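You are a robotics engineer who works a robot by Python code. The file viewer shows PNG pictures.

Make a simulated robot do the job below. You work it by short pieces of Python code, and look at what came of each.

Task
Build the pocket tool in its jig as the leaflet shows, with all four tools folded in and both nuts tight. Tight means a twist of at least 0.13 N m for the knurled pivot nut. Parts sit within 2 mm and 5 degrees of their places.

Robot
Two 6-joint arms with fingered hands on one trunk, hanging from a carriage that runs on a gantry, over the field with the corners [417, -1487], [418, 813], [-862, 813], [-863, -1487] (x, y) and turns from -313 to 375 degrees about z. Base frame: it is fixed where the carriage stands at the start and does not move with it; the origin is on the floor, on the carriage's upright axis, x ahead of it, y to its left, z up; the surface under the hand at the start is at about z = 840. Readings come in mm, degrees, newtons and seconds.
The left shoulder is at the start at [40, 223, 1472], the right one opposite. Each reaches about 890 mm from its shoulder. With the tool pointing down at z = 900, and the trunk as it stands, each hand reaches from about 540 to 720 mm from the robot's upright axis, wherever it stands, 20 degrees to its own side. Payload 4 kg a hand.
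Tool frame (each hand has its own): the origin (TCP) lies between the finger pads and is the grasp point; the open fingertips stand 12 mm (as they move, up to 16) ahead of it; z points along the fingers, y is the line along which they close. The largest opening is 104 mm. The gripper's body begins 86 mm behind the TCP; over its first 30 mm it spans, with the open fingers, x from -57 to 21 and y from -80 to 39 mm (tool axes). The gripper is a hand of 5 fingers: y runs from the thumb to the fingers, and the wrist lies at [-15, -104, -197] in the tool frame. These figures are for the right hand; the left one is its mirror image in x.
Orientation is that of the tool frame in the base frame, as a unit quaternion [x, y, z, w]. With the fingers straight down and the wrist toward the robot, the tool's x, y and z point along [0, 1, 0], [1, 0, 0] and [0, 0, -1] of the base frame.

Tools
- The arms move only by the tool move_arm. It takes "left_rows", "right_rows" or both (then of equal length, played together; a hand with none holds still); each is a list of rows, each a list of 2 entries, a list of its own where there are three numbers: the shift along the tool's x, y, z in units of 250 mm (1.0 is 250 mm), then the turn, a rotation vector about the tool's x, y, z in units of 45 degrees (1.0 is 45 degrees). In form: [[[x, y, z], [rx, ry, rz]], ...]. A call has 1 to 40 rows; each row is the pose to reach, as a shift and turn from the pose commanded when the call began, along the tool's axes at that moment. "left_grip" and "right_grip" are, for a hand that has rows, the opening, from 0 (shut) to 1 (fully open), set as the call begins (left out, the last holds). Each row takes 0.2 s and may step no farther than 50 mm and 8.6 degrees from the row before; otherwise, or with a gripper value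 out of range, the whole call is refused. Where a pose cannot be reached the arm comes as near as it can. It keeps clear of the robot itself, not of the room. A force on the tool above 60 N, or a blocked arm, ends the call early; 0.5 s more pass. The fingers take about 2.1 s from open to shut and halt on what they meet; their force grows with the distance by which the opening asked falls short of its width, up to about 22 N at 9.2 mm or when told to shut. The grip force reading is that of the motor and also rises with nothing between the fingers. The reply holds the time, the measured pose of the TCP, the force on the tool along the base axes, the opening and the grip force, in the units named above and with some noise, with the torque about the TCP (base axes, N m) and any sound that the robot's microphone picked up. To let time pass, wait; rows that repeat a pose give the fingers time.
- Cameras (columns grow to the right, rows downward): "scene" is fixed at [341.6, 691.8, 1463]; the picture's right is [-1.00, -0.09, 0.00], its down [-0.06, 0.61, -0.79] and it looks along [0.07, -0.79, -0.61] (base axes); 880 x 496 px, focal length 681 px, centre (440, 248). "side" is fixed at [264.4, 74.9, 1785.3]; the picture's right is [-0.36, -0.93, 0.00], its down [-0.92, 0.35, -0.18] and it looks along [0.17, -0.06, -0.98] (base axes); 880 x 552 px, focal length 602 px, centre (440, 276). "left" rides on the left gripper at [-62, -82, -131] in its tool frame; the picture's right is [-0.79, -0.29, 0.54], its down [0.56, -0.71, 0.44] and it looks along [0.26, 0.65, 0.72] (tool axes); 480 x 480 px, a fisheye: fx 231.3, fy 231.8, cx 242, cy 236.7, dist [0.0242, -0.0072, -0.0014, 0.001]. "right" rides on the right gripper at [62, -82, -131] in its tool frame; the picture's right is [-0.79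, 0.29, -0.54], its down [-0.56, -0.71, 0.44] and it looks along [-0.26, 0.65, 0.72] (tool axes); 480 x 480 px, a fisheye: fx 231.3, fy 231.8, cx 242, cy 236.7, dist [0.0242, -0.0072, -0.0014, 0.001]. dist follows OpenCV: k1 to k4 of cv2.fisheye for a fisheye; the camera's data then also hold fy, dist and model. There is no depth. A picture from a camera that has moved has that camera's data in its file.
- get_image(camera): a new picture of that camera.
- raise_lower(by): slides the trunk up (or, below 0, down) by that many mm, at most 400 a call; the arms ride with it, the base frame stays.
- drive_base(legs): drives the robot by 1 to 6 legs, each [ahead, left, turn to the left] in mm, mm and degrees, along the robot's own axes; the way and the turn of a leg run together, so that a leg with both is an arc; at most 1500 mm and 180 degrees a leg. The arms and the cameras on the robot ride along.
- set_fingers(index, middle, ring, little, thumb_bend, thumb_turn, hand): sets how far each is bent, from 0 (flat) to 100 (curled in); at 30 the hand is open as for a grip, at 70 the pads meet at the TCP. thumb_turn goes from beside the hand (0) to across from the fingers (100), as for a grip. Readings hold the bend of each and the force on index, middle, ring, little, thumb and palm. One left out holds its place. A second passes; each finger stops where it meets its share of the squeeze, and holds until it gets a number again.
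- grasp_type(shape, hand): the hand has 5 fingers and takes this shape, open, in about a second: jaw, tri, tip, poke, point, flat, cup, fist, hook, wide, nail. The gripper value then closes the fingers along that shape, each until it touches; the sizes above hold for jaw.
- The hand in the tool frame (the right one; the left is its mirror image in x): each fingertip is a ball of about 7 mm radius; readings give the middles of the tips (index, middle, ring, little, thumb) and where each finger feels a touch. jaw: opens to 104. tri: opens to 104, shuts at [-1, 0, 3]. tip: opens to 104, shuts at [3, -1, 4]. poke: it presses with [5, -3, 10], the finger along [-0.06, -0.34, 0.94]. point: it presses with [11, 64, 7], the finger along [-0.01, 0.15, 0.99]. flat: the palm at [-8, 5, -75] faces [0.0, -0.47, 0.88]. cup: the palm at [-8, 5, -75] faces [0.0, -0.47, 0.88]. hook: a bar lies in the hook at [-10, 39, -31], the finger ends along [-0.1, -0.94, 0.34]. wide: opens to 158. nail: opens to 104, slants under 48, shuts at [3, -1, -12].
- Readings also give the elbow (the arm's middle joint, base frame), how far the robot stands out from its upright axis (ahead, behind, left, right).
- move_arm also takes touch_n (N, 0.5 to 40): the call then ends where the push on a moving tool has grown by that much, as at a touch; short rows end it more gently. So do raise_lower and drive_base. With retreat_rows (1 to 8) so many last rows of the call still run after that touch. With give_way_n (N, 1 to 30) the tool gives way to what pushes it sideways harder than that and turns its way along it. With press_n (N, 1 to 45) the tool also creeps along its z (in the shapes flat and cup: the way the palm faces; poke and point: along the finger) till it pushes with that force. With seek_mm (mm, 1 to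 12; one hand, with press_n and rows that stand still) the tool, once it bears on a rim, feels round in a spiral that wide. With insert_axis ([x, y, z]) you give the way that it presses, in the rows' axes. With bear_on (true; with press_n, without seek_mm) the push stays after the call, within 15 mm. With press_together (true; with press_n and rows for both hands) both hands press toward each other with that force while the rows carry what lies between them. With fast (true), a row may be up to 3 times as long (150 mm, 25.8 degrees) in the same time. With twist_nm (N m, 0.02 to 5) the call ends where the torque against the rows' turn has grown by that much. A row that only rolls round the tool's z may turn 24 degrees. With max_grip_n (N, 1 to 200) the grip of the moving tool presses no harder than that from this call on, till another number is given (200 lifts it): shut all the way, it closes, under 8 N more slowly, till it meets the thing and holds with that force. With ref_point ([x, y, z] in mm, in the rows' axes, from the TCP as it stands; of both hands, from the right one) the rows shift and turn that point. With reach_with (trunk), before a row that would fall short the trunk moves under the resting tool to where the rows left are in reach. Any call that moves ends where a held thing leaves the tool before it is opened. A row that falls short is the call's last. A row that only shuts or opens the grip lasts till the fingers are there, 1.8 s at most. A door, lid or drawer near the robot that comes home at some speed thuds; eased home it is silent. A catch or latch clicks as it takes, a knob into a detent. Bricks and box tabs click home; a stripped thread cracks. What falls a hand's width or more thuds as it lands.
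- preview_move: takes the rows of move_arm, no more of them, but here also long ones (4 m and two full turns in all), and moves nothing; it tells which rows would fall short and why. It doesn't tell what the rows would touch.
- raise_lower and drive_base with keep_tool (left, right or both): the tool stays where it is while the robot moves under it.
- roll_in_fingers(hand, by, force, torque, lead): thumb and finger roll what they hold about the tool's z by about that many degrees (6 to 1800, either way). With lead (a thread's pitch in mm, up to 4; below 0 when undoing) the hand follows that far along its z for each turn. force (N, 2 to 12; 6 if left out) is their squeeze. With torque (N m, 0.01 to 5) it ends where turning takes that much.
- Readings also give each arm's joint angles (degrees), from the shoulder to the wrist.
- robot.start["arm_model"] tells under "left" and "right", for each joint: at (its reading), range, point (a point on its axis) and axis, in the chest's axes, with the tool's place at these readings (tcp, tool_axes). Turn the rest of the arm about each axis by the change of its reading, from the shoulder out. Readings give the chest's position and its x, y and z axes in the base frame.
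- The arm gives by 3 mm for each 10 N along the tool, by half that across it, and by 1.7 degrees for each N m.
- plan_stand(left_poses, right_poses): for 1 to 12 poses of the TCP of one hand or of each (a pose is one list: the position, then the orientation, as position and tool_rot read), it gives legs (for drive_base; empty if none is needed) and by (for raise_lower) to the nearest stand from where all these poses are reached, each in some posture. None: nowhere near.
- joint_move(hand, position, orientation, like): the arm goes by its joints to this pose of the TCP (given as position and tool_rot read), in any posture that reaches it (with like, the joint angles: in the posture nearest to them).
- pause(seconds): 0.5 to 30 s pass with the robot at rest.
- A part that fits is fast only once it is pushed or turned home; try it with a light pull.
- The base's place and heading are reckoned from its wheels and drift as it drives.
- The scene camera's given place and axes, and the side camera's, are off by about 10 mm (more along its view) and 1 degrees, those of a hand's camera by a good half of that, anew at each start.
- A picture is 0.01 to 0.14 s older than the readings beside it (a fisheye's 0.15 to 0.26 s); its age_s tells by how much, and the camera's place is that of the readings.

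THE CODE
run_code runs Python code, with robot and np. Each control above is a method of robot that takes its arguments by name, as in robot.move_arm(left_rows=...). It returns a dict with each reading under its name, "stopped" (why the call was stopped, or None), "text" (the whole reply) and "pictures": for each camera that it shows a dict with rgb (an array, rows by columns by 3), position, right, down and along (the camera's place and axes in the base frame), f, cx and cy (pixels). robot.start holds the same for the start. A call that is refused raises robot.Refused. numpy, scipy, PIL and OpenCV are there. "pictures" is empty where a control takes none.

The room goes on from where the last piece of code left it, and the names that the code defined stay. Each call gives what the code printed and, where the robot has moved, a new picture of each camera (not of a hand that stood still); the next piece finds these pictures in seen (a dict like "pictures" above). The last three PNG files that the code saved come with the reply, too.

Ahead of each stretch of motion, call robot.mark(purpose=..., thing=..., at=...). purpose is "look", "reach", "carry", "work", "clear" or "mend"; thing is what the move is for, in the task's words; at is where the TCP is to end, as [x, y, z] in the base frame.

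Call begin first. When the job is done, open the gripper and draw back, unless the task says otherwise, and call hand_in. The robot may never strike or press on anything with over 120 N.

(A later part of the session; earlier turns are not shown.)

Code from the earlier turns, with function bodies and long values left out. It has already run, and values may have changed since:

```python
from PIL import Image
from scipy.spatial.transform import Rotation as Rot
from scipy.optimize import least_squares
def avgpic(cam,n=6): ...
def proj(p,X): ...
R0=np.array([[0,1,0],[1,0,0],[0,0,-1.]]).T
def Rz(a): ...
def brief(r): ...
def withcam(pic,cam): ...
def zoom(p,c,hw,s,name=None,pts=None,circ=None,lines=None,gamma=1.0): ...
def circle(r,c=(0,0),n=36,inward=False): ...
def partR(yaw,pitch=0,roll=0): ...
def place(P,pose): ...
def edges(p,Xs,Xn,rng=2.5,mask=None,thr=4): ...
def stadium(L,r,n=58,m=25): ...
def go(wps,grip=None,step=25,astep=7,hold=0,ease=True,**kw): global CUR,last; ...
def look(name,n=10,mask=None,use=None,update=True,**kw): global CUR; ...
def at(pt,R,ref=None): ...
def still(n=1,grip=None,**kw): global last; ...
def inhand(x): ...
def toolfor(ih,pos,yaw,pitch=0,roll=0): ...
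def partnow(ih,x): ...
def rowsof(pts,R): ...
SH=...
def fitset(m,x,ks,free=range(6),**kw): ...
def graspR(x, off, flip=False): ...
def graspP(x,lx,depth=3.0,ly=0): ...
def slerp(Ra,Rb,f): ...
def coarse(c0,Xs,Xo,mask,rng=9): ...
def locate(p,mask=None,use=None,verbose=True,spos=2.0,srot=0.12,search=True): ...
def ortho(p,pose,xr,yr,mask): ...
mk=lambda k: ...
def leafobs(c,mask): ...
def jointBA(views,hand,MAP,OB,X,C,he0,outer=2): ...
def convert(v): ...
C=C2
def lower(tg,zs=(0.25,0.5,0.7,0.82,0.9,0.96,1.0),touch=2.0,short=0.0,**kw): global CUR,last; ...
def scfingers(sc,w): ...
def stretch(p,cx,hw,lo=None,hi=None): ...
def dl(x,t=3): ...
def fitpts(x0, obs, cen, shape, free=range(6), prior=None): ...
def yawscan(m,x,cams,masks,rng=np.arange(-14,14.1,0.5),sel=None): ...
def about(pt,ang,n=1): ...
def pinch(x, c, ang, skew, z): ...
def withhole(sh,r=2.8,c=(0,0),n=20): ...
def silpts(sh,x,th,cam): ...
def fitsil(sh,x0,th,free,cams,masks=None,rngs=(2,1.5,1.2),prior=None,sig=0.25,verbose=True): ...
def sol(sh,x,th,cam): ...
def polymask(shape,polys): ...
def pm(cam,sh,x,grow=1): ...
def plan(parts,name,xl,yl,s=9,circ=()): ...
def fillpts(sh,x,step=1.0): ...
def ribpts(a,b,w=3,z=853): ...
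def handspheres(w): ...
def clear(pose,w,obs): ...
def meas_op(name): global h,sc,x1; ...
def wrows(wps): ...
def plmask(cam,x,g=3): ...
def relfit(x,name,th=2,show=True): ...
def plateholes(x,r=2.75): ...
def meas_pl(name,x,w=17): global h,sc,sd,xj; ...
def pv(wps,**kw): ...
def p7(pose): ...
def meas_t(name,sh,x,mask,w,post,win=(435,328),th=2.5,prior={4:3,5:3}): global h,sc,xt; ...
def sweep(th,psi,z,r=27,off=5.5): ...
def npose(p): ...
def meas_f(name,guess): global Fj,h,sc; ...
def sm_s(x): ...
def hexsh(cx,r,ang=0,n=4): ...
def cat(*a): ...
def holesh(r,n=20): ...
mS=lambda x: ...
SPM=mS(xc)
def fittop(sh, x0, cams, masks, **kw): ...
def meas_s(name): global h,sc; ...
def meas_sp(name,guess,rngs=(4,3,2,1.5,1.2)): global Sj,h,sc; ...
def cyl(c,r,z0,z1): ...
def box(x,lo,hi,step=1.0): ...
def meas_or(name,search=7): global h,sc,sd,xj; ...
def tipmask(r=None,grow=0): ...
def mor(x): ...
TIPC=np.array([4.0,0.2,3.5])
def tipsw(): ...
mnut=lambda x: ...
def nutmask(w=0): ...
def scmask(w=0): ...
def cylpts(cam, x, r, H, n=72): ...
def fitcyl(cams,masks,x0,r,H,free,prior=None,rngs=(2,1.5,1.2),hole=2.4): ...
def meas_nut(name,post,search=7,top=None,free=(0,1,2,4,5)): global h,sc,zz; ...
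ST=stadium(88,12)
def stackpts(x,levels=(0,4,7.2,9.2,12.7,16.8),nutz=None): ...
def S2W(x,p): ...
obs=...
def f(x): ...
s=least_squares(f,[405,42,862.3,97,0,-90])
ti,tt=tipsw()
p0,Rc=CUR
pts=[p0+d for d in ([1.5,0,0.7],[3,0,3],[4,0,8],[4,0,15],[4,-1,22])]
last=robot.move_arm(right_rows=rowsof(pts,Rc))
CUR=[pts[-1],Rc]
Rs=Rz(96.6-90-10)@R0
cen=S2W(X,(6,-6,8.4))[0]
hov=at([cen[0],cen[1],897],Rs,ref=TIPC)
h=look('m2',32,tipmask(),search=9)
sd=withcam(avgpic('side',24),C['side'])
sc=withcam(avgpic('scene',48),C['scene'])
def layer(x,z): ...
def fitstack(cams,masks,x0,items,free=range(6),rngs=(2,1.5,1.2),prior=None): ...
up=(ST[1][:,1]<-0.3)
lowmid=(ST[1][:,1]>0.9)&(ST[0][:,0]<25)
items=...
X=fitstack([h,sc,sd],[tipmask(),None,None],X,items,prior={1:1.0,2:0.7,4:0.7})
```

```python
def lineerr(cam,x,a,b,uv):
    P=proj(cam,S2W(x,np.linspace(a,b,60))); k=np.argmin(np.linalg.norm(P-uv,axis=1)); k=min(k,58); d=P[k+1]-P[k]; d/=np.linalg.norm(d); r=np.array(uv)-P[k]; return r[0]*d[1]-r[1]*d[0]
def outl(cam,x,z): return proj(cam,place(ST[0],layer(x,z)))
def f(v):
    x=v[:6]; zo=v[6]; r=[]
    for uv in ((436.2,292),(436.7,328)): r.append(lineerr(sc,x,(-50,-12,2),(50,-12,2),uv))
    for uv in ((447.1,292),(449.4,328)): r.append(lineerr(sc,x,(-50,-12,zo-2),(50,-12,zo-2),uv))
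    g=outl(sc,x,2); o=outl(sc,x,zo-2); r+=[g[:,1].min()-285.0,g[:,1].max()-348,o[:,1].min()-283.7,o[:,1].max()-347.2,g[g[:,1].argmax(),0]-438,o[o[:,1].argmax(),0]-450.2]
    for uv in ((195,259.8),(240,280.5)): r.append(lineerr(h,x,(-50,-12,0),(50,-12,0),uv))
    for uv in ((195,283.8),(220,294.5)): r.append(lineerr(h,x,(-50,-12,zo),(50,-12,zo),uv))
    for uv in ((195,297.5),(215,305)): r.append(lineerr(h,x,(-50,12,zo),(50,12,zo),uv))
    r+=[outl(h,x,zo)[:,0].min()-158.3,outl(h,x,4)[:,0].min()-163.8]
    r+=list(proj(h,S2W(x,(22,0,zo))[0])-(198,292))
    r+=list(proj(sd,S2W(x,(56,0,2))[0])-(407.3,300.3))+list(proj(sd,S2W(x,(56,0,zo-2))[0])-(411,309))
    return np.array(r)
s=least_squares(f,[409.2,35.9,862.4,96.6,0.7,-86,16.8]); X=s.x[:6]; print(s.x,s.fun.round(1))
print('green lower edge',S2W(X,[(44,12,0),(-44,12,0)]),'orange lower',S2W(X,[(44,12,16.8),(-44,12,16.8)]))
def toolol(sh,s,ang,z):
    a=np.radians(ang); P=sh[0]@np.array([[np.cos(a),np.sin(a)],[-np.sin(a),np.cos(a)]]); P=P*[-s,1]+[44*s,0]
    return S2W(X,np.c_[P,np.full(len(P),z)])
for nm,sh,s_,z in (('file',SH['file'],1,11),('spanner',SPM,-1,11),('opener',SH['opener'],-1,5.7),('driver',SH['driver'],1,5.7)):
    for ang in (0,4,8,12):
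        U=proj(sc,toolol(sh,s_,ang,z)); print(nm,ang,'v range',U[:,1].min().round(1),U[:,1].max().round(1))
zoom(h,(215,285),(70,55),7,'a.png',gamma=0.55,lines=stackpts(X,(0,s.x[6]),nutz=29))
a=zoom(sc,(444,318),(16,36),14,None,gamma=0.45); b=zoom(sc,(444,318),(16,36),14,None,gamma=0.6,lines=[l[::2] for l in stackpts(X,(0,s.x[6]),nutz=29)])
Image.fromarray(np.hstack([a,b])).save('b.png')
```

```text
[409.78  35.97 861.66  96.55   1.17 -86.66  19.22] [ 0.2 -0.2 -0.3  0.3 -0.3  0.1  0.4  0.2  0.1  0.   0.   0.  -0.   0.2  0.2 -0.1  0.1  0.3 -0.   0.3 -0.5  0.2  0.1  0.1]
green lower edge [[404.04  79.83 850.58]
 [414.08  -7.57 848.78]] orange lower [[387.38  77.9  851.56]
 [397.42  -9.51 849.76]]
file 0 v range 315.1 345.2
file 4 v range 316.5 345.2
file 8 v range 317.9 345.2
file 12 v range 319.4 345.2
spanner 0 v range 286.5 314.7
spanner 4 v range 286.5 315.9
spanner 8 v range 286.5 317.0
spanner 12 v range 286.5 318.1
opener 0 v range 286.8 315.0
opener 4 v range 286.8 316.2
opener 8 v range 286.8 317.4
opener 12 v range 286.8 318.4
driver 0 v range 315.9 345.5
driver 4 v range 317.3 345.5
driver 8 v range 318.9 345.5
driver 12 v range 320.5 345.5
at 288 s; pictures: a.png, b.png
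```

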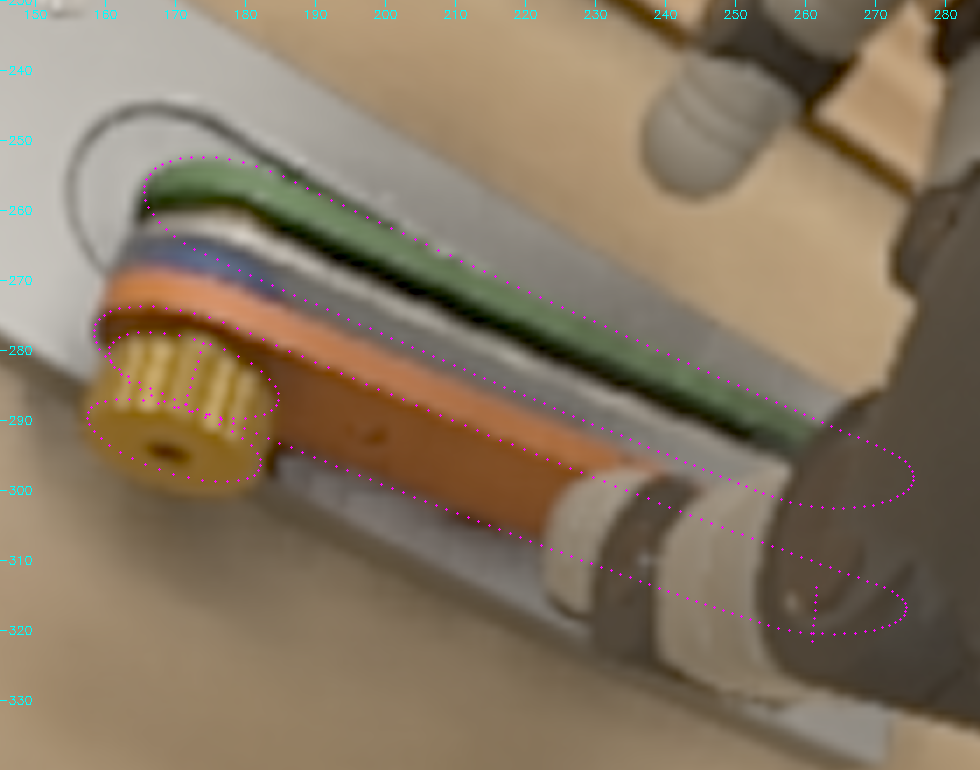

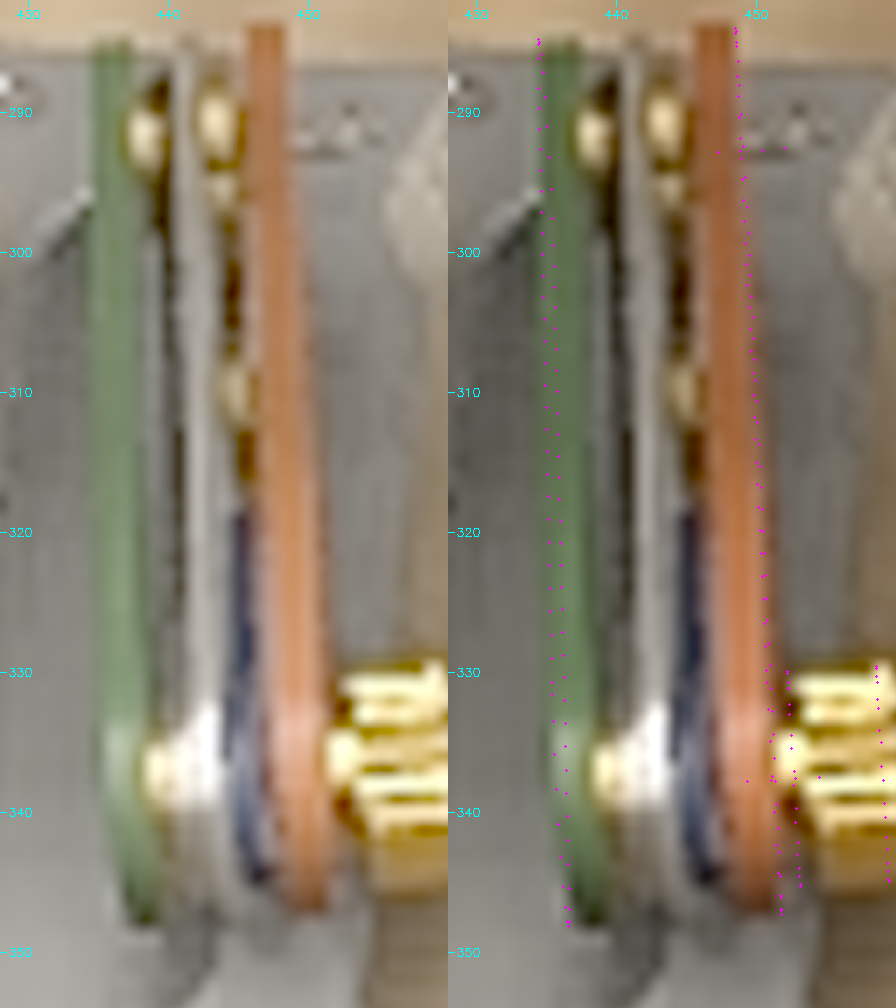

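```python
X=np.array([409.8,35.95,862.0,96.55,0.5,-86.7]); TH=19.0
Rp=partR(*X[3:6])
cen=S2W(X,(5,-6,TH/2))[0]
# tool: pinch line (thumb->index) along -Z of the stack, tool z along +Y of the stack
sk=np.radians(12.7); line=-Rp[:,2]; zt=Rp[:,1]; side=np.cross(line,zt)
yt=np.cos(sk)*line-np.sin(sk)*side; xt_=np.cross(yt,zt); Rg=np.c_[xt_,yt,zt]
print(cen,Rot.from_matrix(Rg@R0.T).as_euler('xyz',degrees=True), Rg@np.array([np.sin(sk),np.cos(sk),0]),line)
TC=np.array([3.6,-0.6,3.8])
G=at(cen,Rg,ref=TC)
IHs=(Rg.T@(X[:3]-G[0]),Rg.T@Rp)
def stackat(edge,yaw,incl):
    R_=partR(yaw,0,-incl); return np.array(edge,float)-R_@[0,12,0],yaw,0,-incl
E=np.array([398.5,41.87,847.3])
T=toolfor(IHs,*stackat(E,90.06,60)); print(T[0],Rot.from_matrix(T[1]@R0.T).as_euler('xyz',degrees=True))
r=robot.preview_move(right_rows=wrows([G,T,(T[0]+[16,0,2],T[1]),(T[0]+[20,0,25],T[1])])); print(r['text'])
robot.mark(purpose='mend',thing='pocket tool',at=G[0].tolist())
go([(G[0]+[0,0,18],Rg),G],step=5,hold=2,touch_n=2.5)
h=look('m3',16,tipmask()); sc=withcam(avgpic('scene',16),C['scene'])
ti,tt=tipsw(); print(ti,tt,'mid',CUR[0]+CUR[1]@TC,'want',cen)
zoom(h,(225,275),(70,55),7,'a.png',gamma=0.55,lines=stackpts(X,(0,TH),nutz=29.3),circ=[(ti,7),(tt,7.8)])
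zoom(sc,(443,318),(34,38),12,'b.png',gamma=0.6,lines=[l[::2] for l in stackpts(X,(0,TH),nutz=29.3)],circ=[(ti,7),(tt,7.8)])
```

```text
[400.16  39.82 868.58] [-0.24  3.33 -6.14] [ 0.99  0.11 -0.06] [ 0.99  0.11 -0.06]
[400.99  43.23 871.03] [ -7.23  29.19 -14.53]
every row is in reach
right fingertips at the last pose, as now bent (base frame): [[440.0, 48.0, 881.0], [440.0, 36.0, 941.0], [438.0, 21.0, 951.0], [436.0, 6.0, 960.0], [399.0, 50.0, 907.0]]
t 289.5 pos [400.3  36.  872.3] rpy [-0.02  3.57 -5.92] F [0.7, 0.3, -0.5] [-0.08, -0.13, -0.16] T [0.01, 0.02, 0.0] w 34.4 gf 0.1 ff [0.0, 0.0, 0.1, 0.1, 0.0, 0.0] stopped None
   tips [7.7, 22.9, 3.5] [0.1, -25.3, 2.8] q [-15.3, 32.9, 0.0, 88.3, 29.3, -39.9, 6.7]
   >> right joints allow a turn about the tool's z of: [170.0, -100.0]
loc d [ 1.05  0.02  1.15  0.04 -0.08  0.  ] sd [0.35 0.3  0.35] n 354 med 0.15 tool [400.52  36.29 873.12] [-0.12  3.61 -6.03]
   seen - expected [-0.07  0.13  0.77] [0.14 0.26 0.1 ]
[424.83  41.46 868.11] [376.24  38.96 871.85] mid [400.06  39.95 869.36] want [400.16  39.82 868.58]
at 290 s; pictures: scene, right, side, a.png, b.png
```

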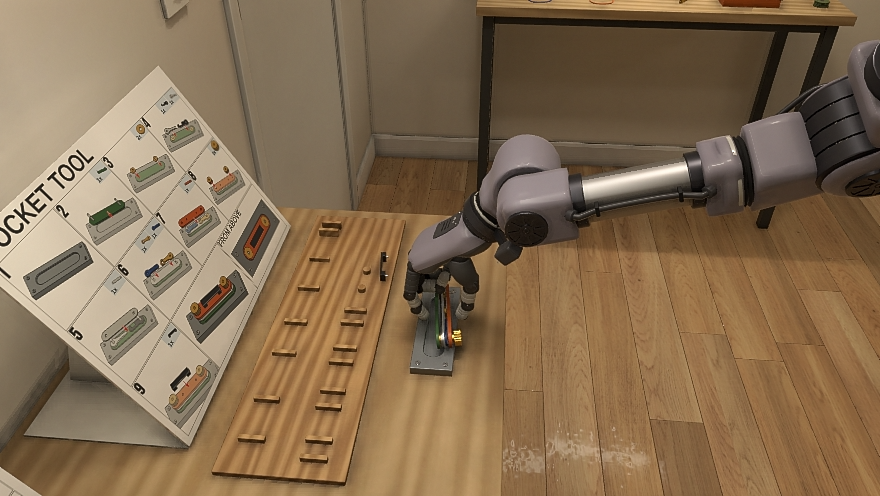

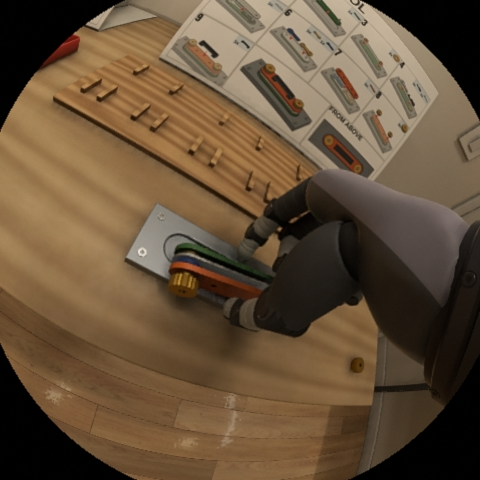

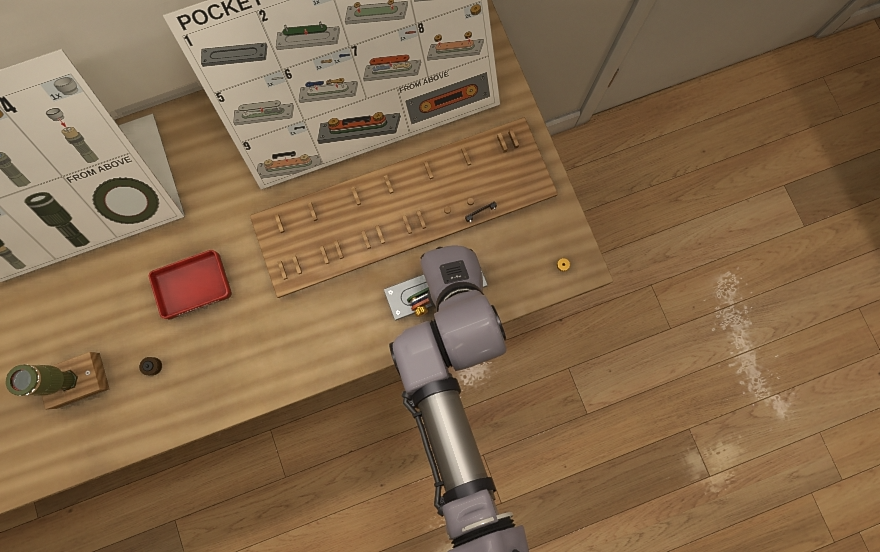

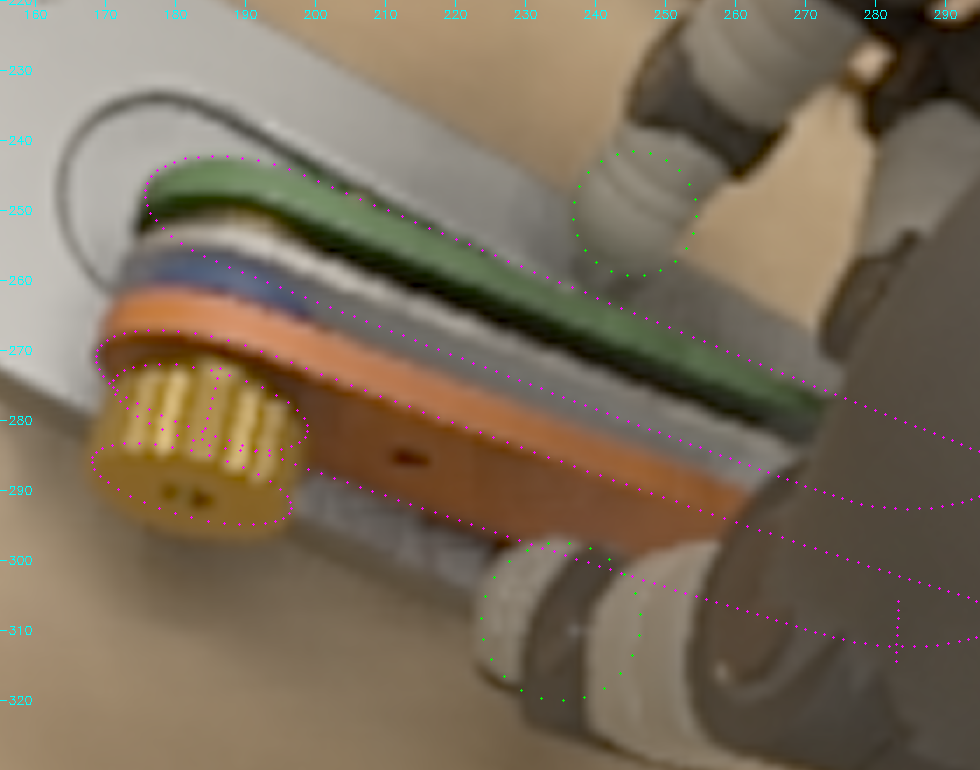

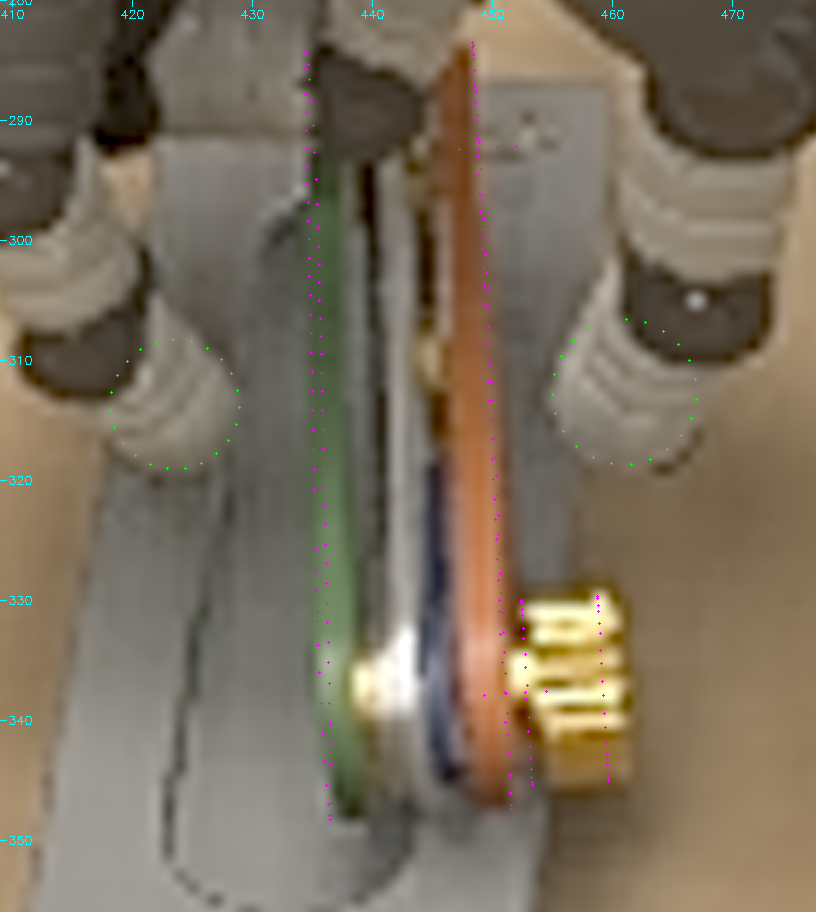

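```python
cen2=S2W(X,(5,-4.8,TH/2))[0]
G=at(cen2,Rg,ref=TC)
last=robot.move_arm(right_rows=wrows([G,G])); brief(last); CUR=[G[0],G[1]]
still(6,grip=0.0,max_grip_n=5)
h=look('m4',16,tipmask()); sc=withcam(avgpic('scene',16),C['scene'])
ti,tt=tipsw(); print(ti,tt,'mid',CUR[0]+CUR[1]@TC,'want',cen2)
zoom(h,(225,275),(70,55),7,'a.png',gamma=0.55,lines=stackpts(X,(0,TH),nutz=31.3),circ=[(ti,7),(tt,7.8)])
zoom(sc,(443,318),(34,38),12,'b.png',gamma=0.6,lines=[l[::2] for l in stackpts(X,(0,TH),nutz=31.3)],circ=[(ti,7),(tt,7.8)])
```

```text
t 290.1 pos [399.5  37.6 871.6] rpy [-0.02  3.57 -5.92] F [-1.2, -0.2, 0.2]  T [-0.01, -0.01, 0.02] w 34.4 gf 0.0 ff [0.0, 0.0, 0.1, 0.0, 0.0, 0.1] stopped None
   tips [7.7, 22.9, 3.5] [0.1, -25.3, 2.8] q [-15.2, 32.7, 0.0, 88.0, 29.4, -39.7, 6.4]
   >> right joints allow a turn about the tool's z of: [170.0, -100.0]
t 296.3 pos [399.6  37.6 871.6] rpy [-0.02  3.57 -5.92] F [0.1, -0.3, 1.3] [0.15, -0.01, 0.06] T [-0.02, 0.01, 0.03] w 12.5 gf 5.0 ff [5.1, 0.1, 0.0, 0.0, 0.1, 0.0] stopped None
   tips [5.5, 11.5, 3.3] [-0.7, -15.3, 2.6] q [-15.2, 32.7, 0.0, 88.0, 29.4, -39.7, 6.4]
   >> right joints allow a turn about the tool's z of: [170.0, -100.0]
   touch [[4.5, 6.9, 3.9], None, None, None, None]
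loc d [-0.1  -0.05  0.17 -0.01 -0.04  0.06] sd [0.34 0.28 0.35] n 356 med 0.12 tool [400.27  36.18 871.42] [-0.14  3.66 -6.09]
   seen - expected [-0.25  0.01  0.26] [0.13 0.32 0.04]
[413.05  40.34 867.31] [385.84  37.01 869.74] mid [399.81  39.84 867.66] want [400.09  39.82 867.38]
at 301 s; pictures: scene, right, side, a.png, b.png
```

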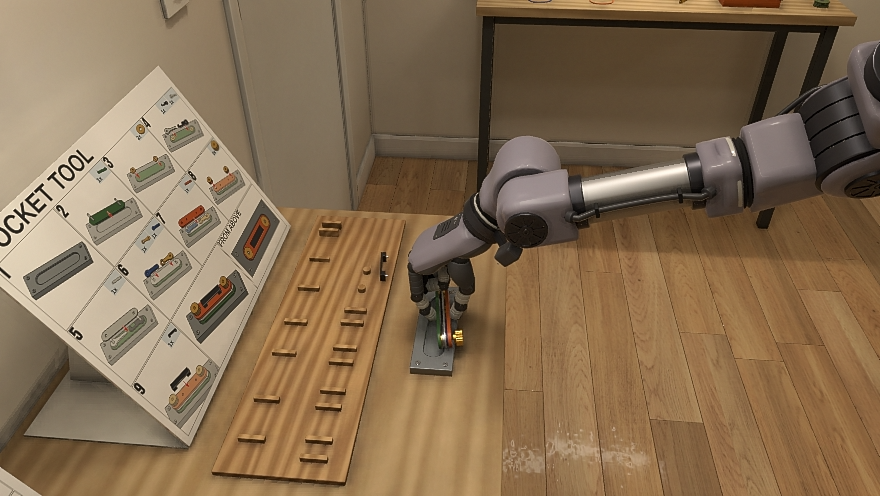

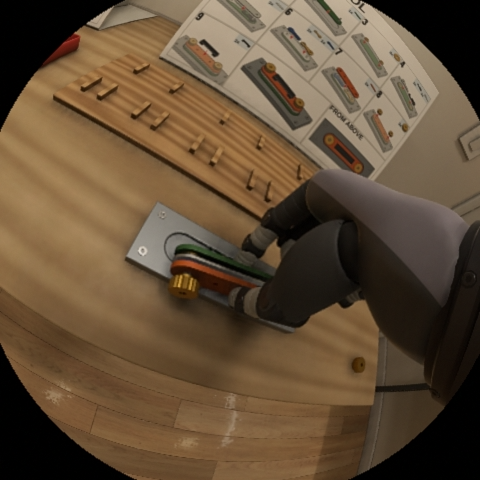

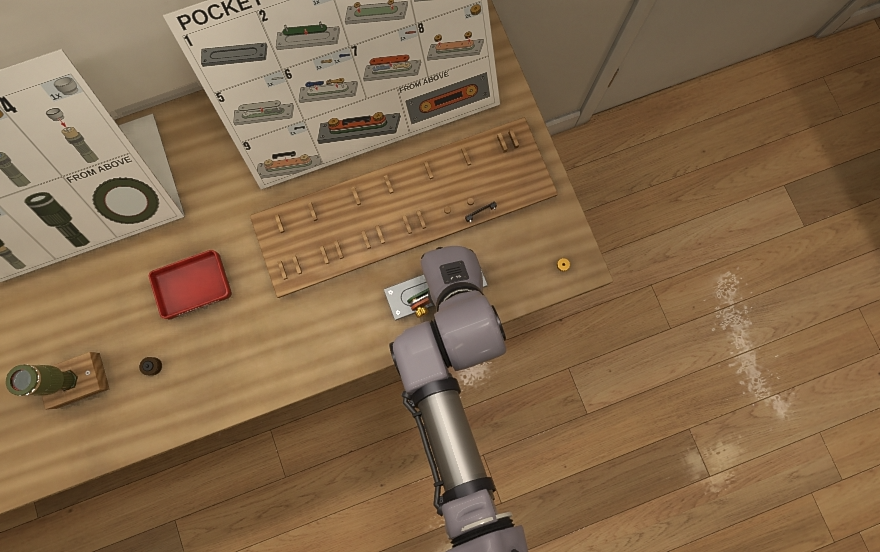

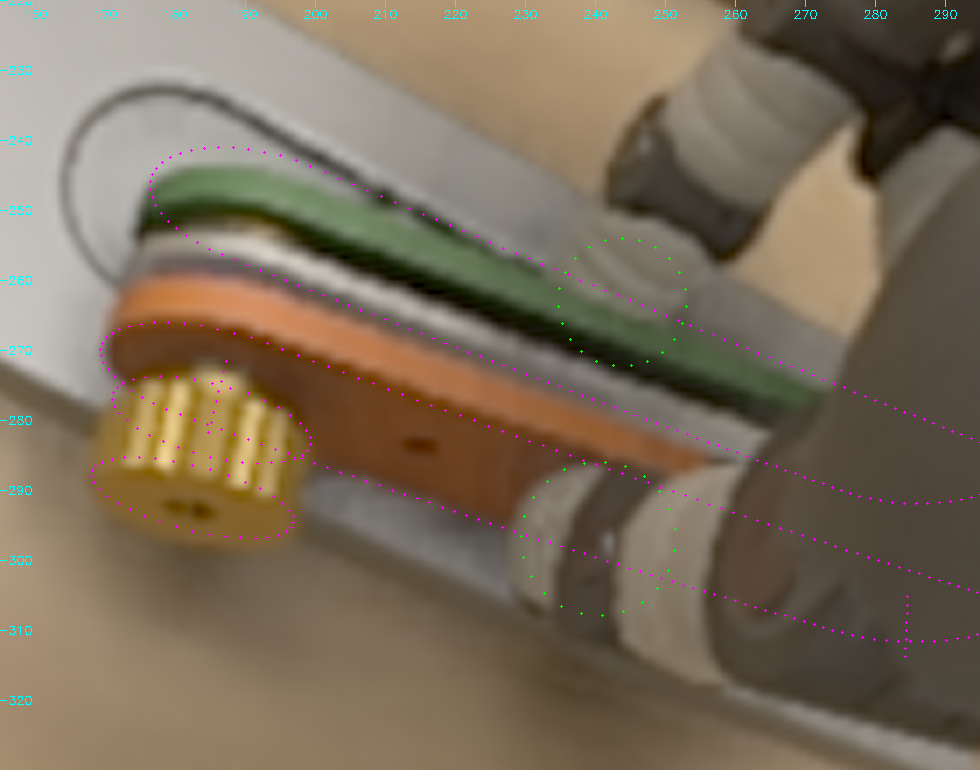

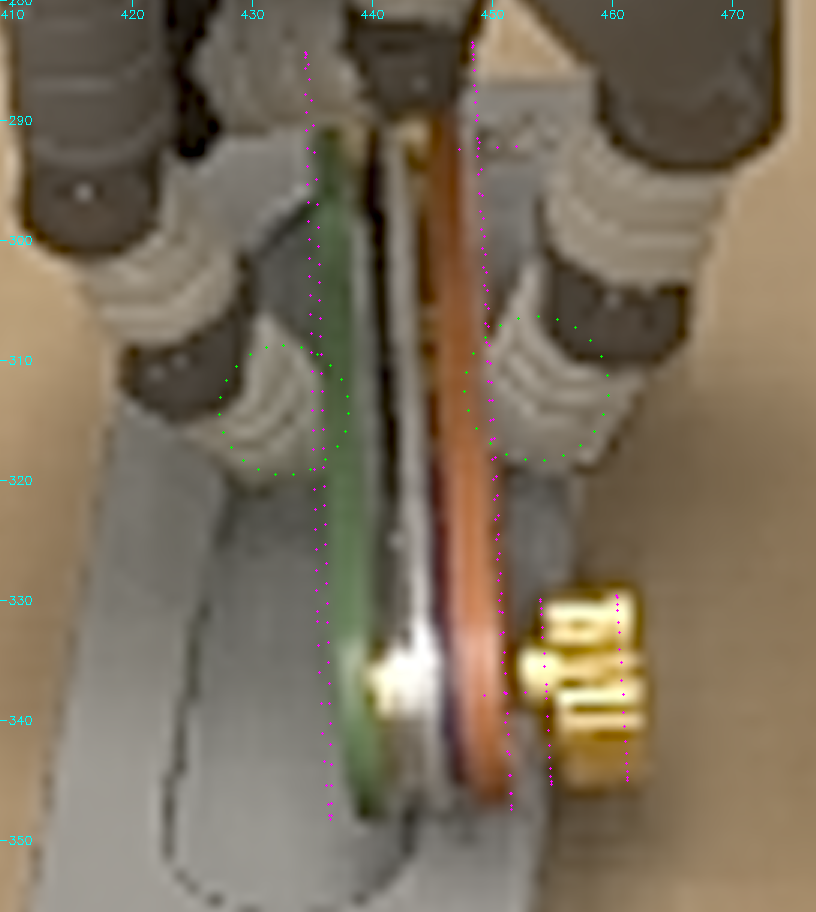

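```python
last=robot.pause(seconds=0.5); brief(last); print(last['right_touch'])
a=zoom(withcam(avgpic('scene',4),C['scene']),(443,318),(26,38),10,None,gamma=0.6); b=zoom(withcam(avgpic('scene',4),C['scene']),(443,318),(26,38),10,None,gamma=0.6)
Image.fromarray(np.hstack([a,b])).save('a.png')
```

```text
t 303.3 pos [399.6  37.6 871.6] rpy [-0.02  3.57 -5.92] F [-0.3, 0.2, 0.3] [0.16, -0.12, -0.43] T [-0.02, -0.06, 0.01] w 12.5 gf 5.4 ff [5.2, 0.0, 0.0, 0.1, 0.0, 0.0] stopped None
   tips [5.5, 11.5, 3.3] [-0.7, -15.3, 2.6] q [-15.2, 32.7, 0.0, 88.0, 29.4, -39.7, 6.4]
[[4.9, 6.4, 4.4], None, None, None, None]
at 304 s; pictures: scene, side, a.png
```

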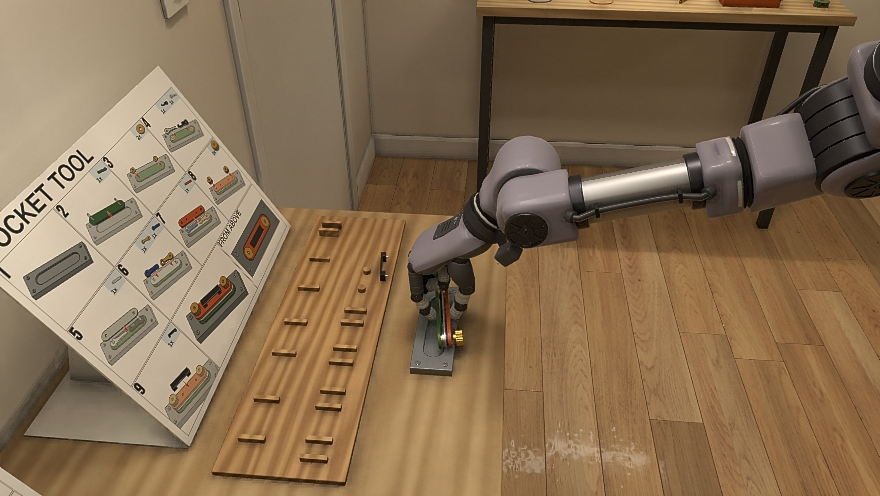

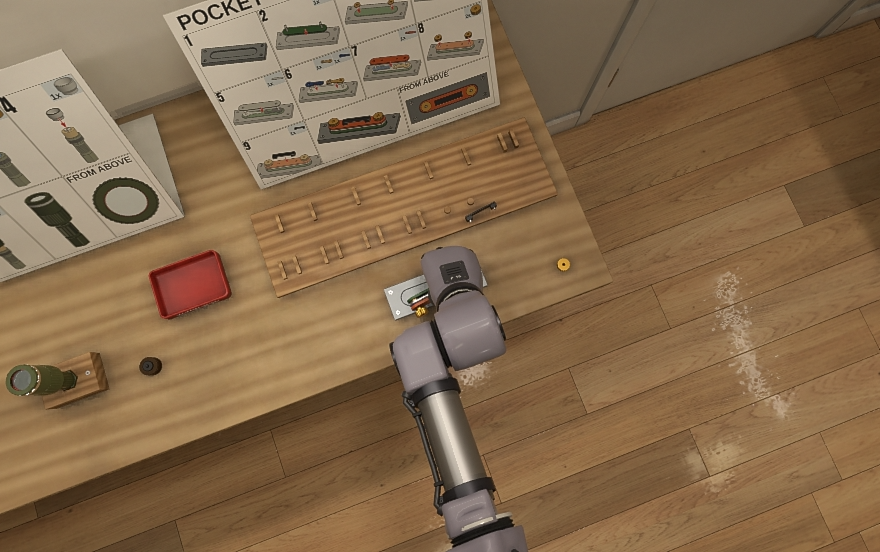

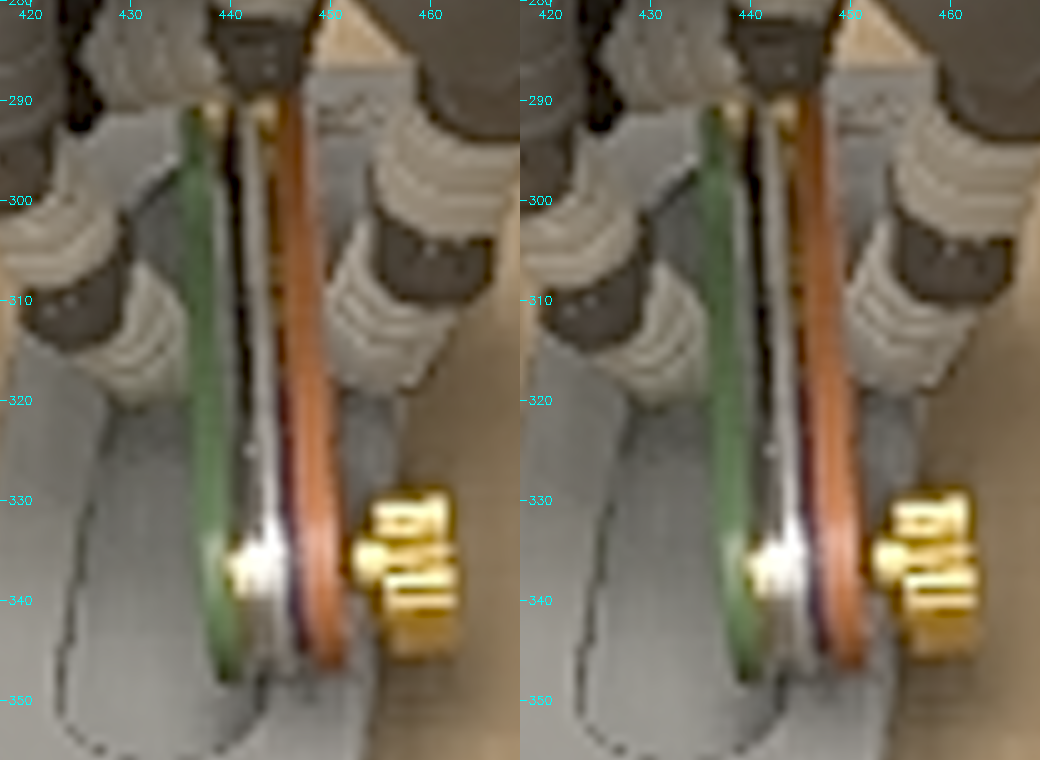

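```python
X=np.array([408.55,35.95,862.1,97.45,0.3,-87.5]); TH=16.8
IHs=inhand(X); e0=S2W(X,(0,12,0))[0]; print(e0)
E=np.array([397.3,41.87,849.4])
wps=[(CUR[0]+[0,0,1.5],CUR[1]),(CUR[0]+[0,0,4],CUR[1])]
for f in np.linspace(0,1,10)[1:]:
    e=e0+[0,0,4]+(E+[0,0,3.5]-e0-[0,0,4])*f
    wps.append(toolfor(IHs,*stackat(e,97.45+(90.06-97.45)*f,87.5+(60-87.5)*f)))
wps+=[wps[-1]]*2
last=robot.move_arm(right_rows=wrows(wps),touch_n=4); brief(last); print(last['right_touch']); CUR=[wps[-1][0],wps[-1][1]]
h=look('m5',16,tipmask()); sc=withcam(avgpic('scene',16),C['scene']); sd=withcam(avgpic('side',16),C['side'])
X2=partnow(IHs,X); print(X2,S2W(X2,[(44,12,0),(-44,12,0)]))
ti,tt=tipsw()
zoom(h,(225,275),(70,55),7,'a.png',gamma=0.55,lines=stackpts(X2,(0,TH),nutz=31.3),circ=[(ti,7),(tt,7.8)])
zoom(sc,(443,318),(34,42),11,'b.png',gamma=0.6,lines=[l[::2] for l in stackpts(X2,(0,TH),nutz=31.3)],circ=[(ti,7),(tt,7.8)])
zoom(sd,(420,292),(40,28),12,'c.png',gamma=0.7,lines=[l[::2] for l in stackpts(X2,(0,TH),nutz=31.3)])
```

```text
[408.02  35.94 850.11]
t 308.2 pos [401.3  39.1 880.3] rpy [-2.88 13.46 -9.16] F [-0.5, 0.8, 10.2]  T [0.0, 0.12, 0.02] w 11.3 gf 5.2 ff [2.4, 0.0, 0.0, 0.1, 0.1, 0.0] stopped stopped in row 7 (right hand): the force on the tool changed by as much as was asked; the commanded pose now lies on the row's line, as far along as the tool got
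   tips [6.0, 5.8, 3.5] [0.4, -11.3, 2.3] q [-9.4, 30.7, 0.0, 88.0, 24.5, -55.9, 8.9]
   >> right joints allow a turn about the tool's z of: [140.0, -90.0]
   >> stopped in row 7 (right hand): the force on the tool changed by as much as was asked; the commanded pose now lies on the row's line, as far along as the tool got
[[5.2, 0.6, 4.4], None, None, None, None]
loc d [ 0.73  0.18  0.75  0.07 -0.04  0.03] sd [0.32 0.29 0.31] n 381 med 0.17 tool [402.25  38.43 881.55] [-2.95 13.62 -9.37]
   seen - expected [ 1.91 -4.8   6.22] [  0.66 -17.16   4.49]
[408.72  37.58 870.92  94.57  -0.04 -77.17] [[402.55  81.22 859.19]
 [409.57  -6.5  859.25]]
at 314 s; pictures: scene, right, side, a.png, b.png, c.png
```

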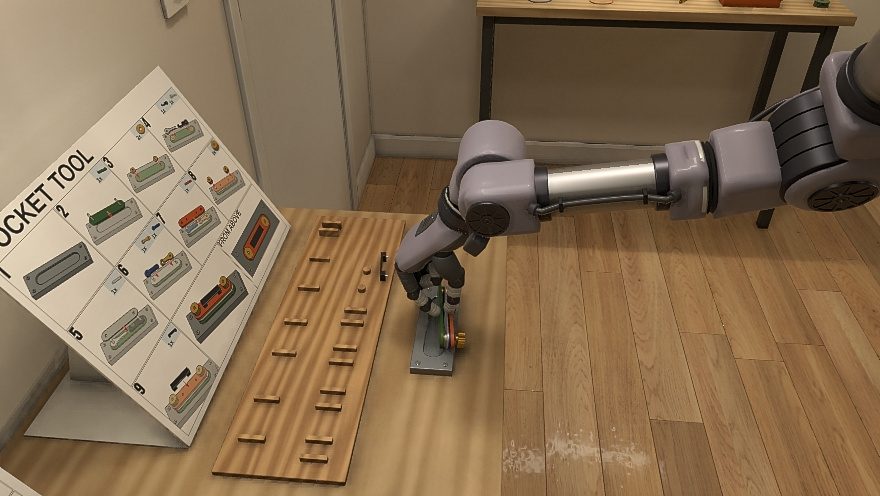

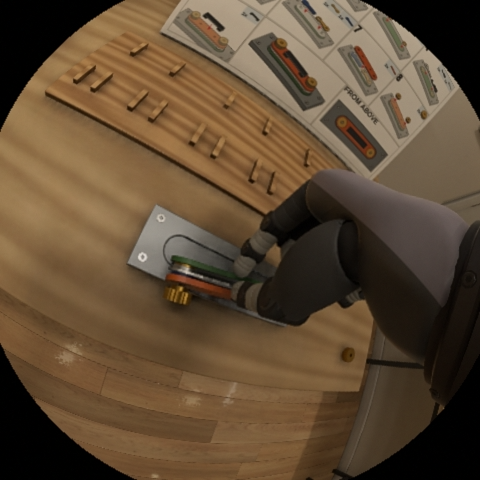

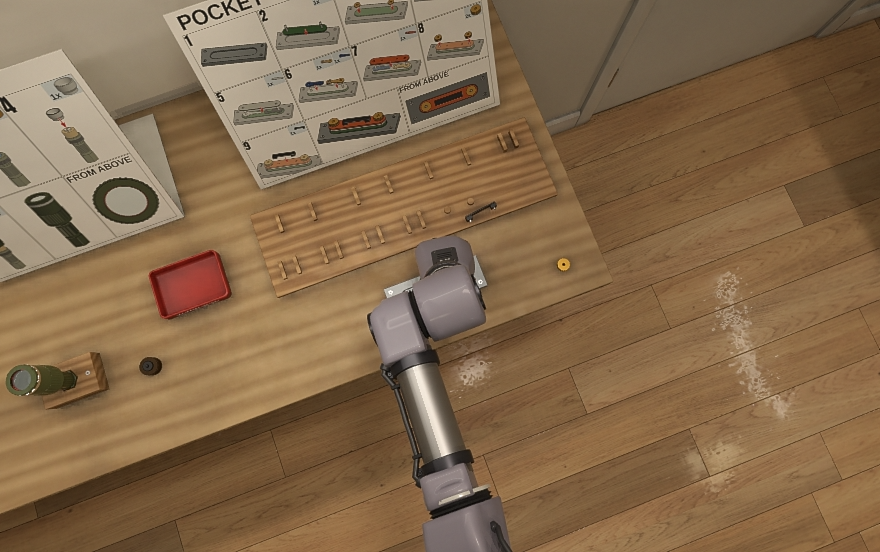

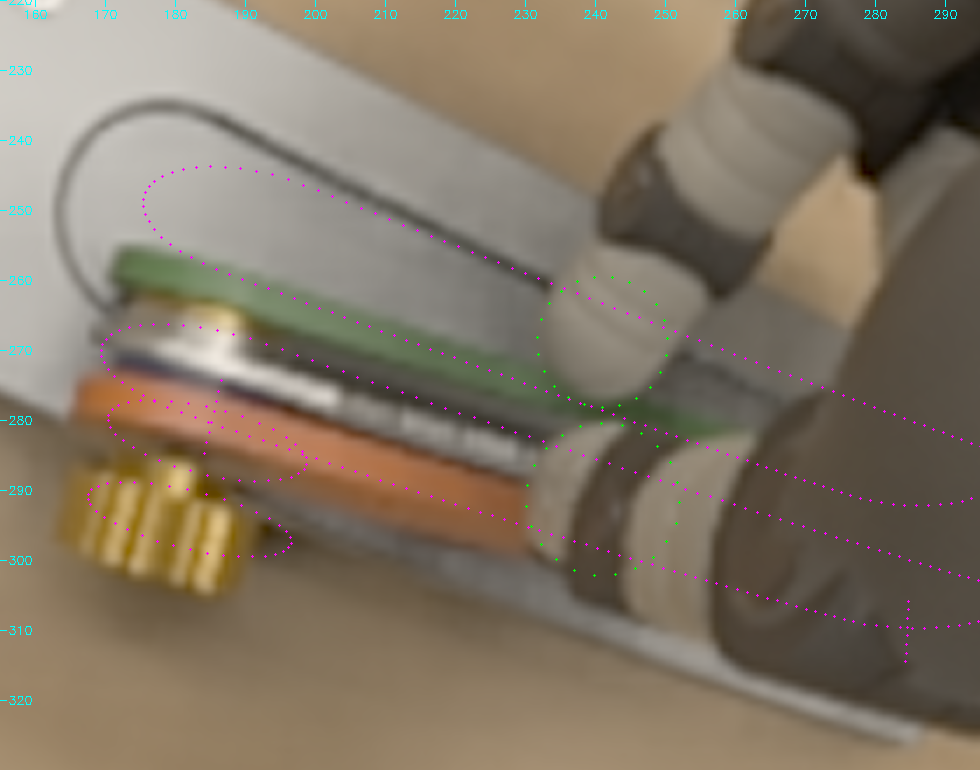

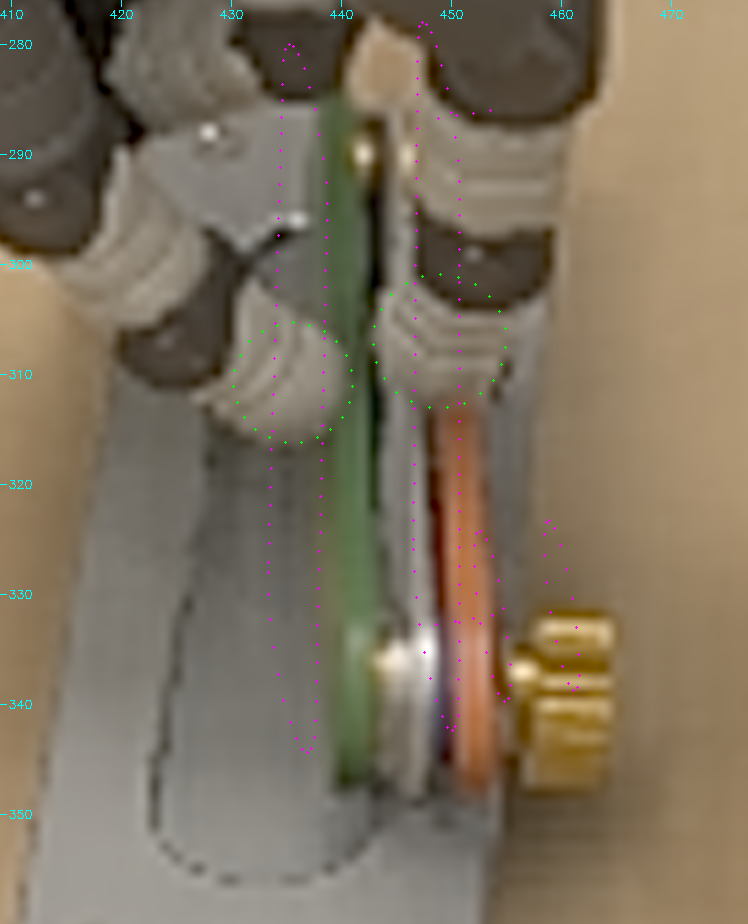

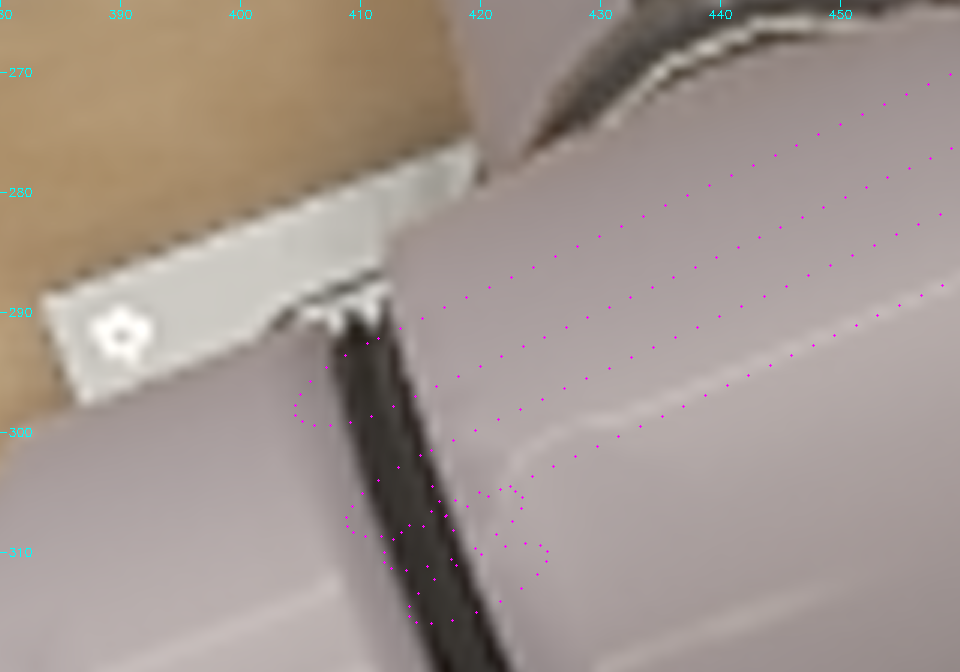

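```python
sc=withcam(avgpic('scene',24),C['scene'])
def f(v):
    x=v[:6]; zo=v[6]; r=[]
    for uv in ((441.2,318),(441.5,330),(440.0,292)): r.append(lineerr(sc,x,(-50,-12,2),(50,-12,2),uv))
    for uv in ((450.8,315),(451.8,330)): r.append(lineerr(sc,x,(-50,-12,zo-2),(50,-12,zo-2),uv))
    g=outl(sc,x,2); o=outl(sc,x,zo-2); r+=[g[:,1].max()-347.7,o[:,1].max()-348.1,g[g[:,1].argmax(),0]-440.6,o[o[:,1].argmax(),0]-452.5]
    for uv in ((185,258.2),(225,269.8)): r.append(lineerr(h,x,(-50,-12,0),(50,-12,0),uv))
    for uv in ((185,282.6),(220,294.3)): r.append(lineerr(h,x,(-50,-12,zo),(50,-12,zo),uv))
    r+=[outl(h,x,zo)[:,0].min()-165.4,outl(h,x,4)[:,0].min()-170.4]
    r+=[(zo-17)/0.7,x[4]/1.0]
    return np.array(r)
s=least_squares(f,[404.2,35.9,862.4,95.6,0.0,-92,16.8]); X=s.x[:6]; print(s.x,s.fun.round(1))
print('green lower',S2W(X,[(44,12,0),(-44,12,0)]),'orange lower',S2W(X,[(44,12,s.x[6]),(-44,12,s.x[6])]),'tops',S2W(X,[(4,-12,0),(4,-12,8),(4,-12,17)]))
print(ti,tt)
zoom(h,(225,275),(70,55),7,'a.png',gamma=0.55,lines=stackpts(X,(0,s.x[6]),nutz=31.3),circ=[(ti,7),(tt,7.8)])
a=zoom(sc,(443,318),(26,42),11,None,gamma=0.6,lines=[l[::2] for l in stackpts(X,(0,s.x[6]),nutz=31.3)],circ=[(ti,7),(tt,7.8)]); b=zoom(sc,(443,318),(26,42),11,None,gamma=0.6)
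Image.fromarray(np.hstack([a,b])).save('b.png')
```

```text
[405.22  36.52 863.8   96.89  -0.02 -91.66  17.04] [ 0.1 -0.1 -0.  -0.3 -0.2  0.3 -0.   0.8 -0.8  0.9 -0.5 -0.9  0.9  0.1 -0.   0.1 -0. ]
green lower [[400.29  80.24 851.78]
 [410.85  -7.12 851.82]] orange lower [[383.39  78.2  851.29]
 [393.94  -9.16 851.33]] tops [[404.4   40.46 875.79]
 [396.46  39.5  875.56]
 [387.53  38.42 875.3 ]]
[408.83  43.23 876.25] [391.88  40.42 881.73]
at 319 s; pictures: a.png, b.png
```

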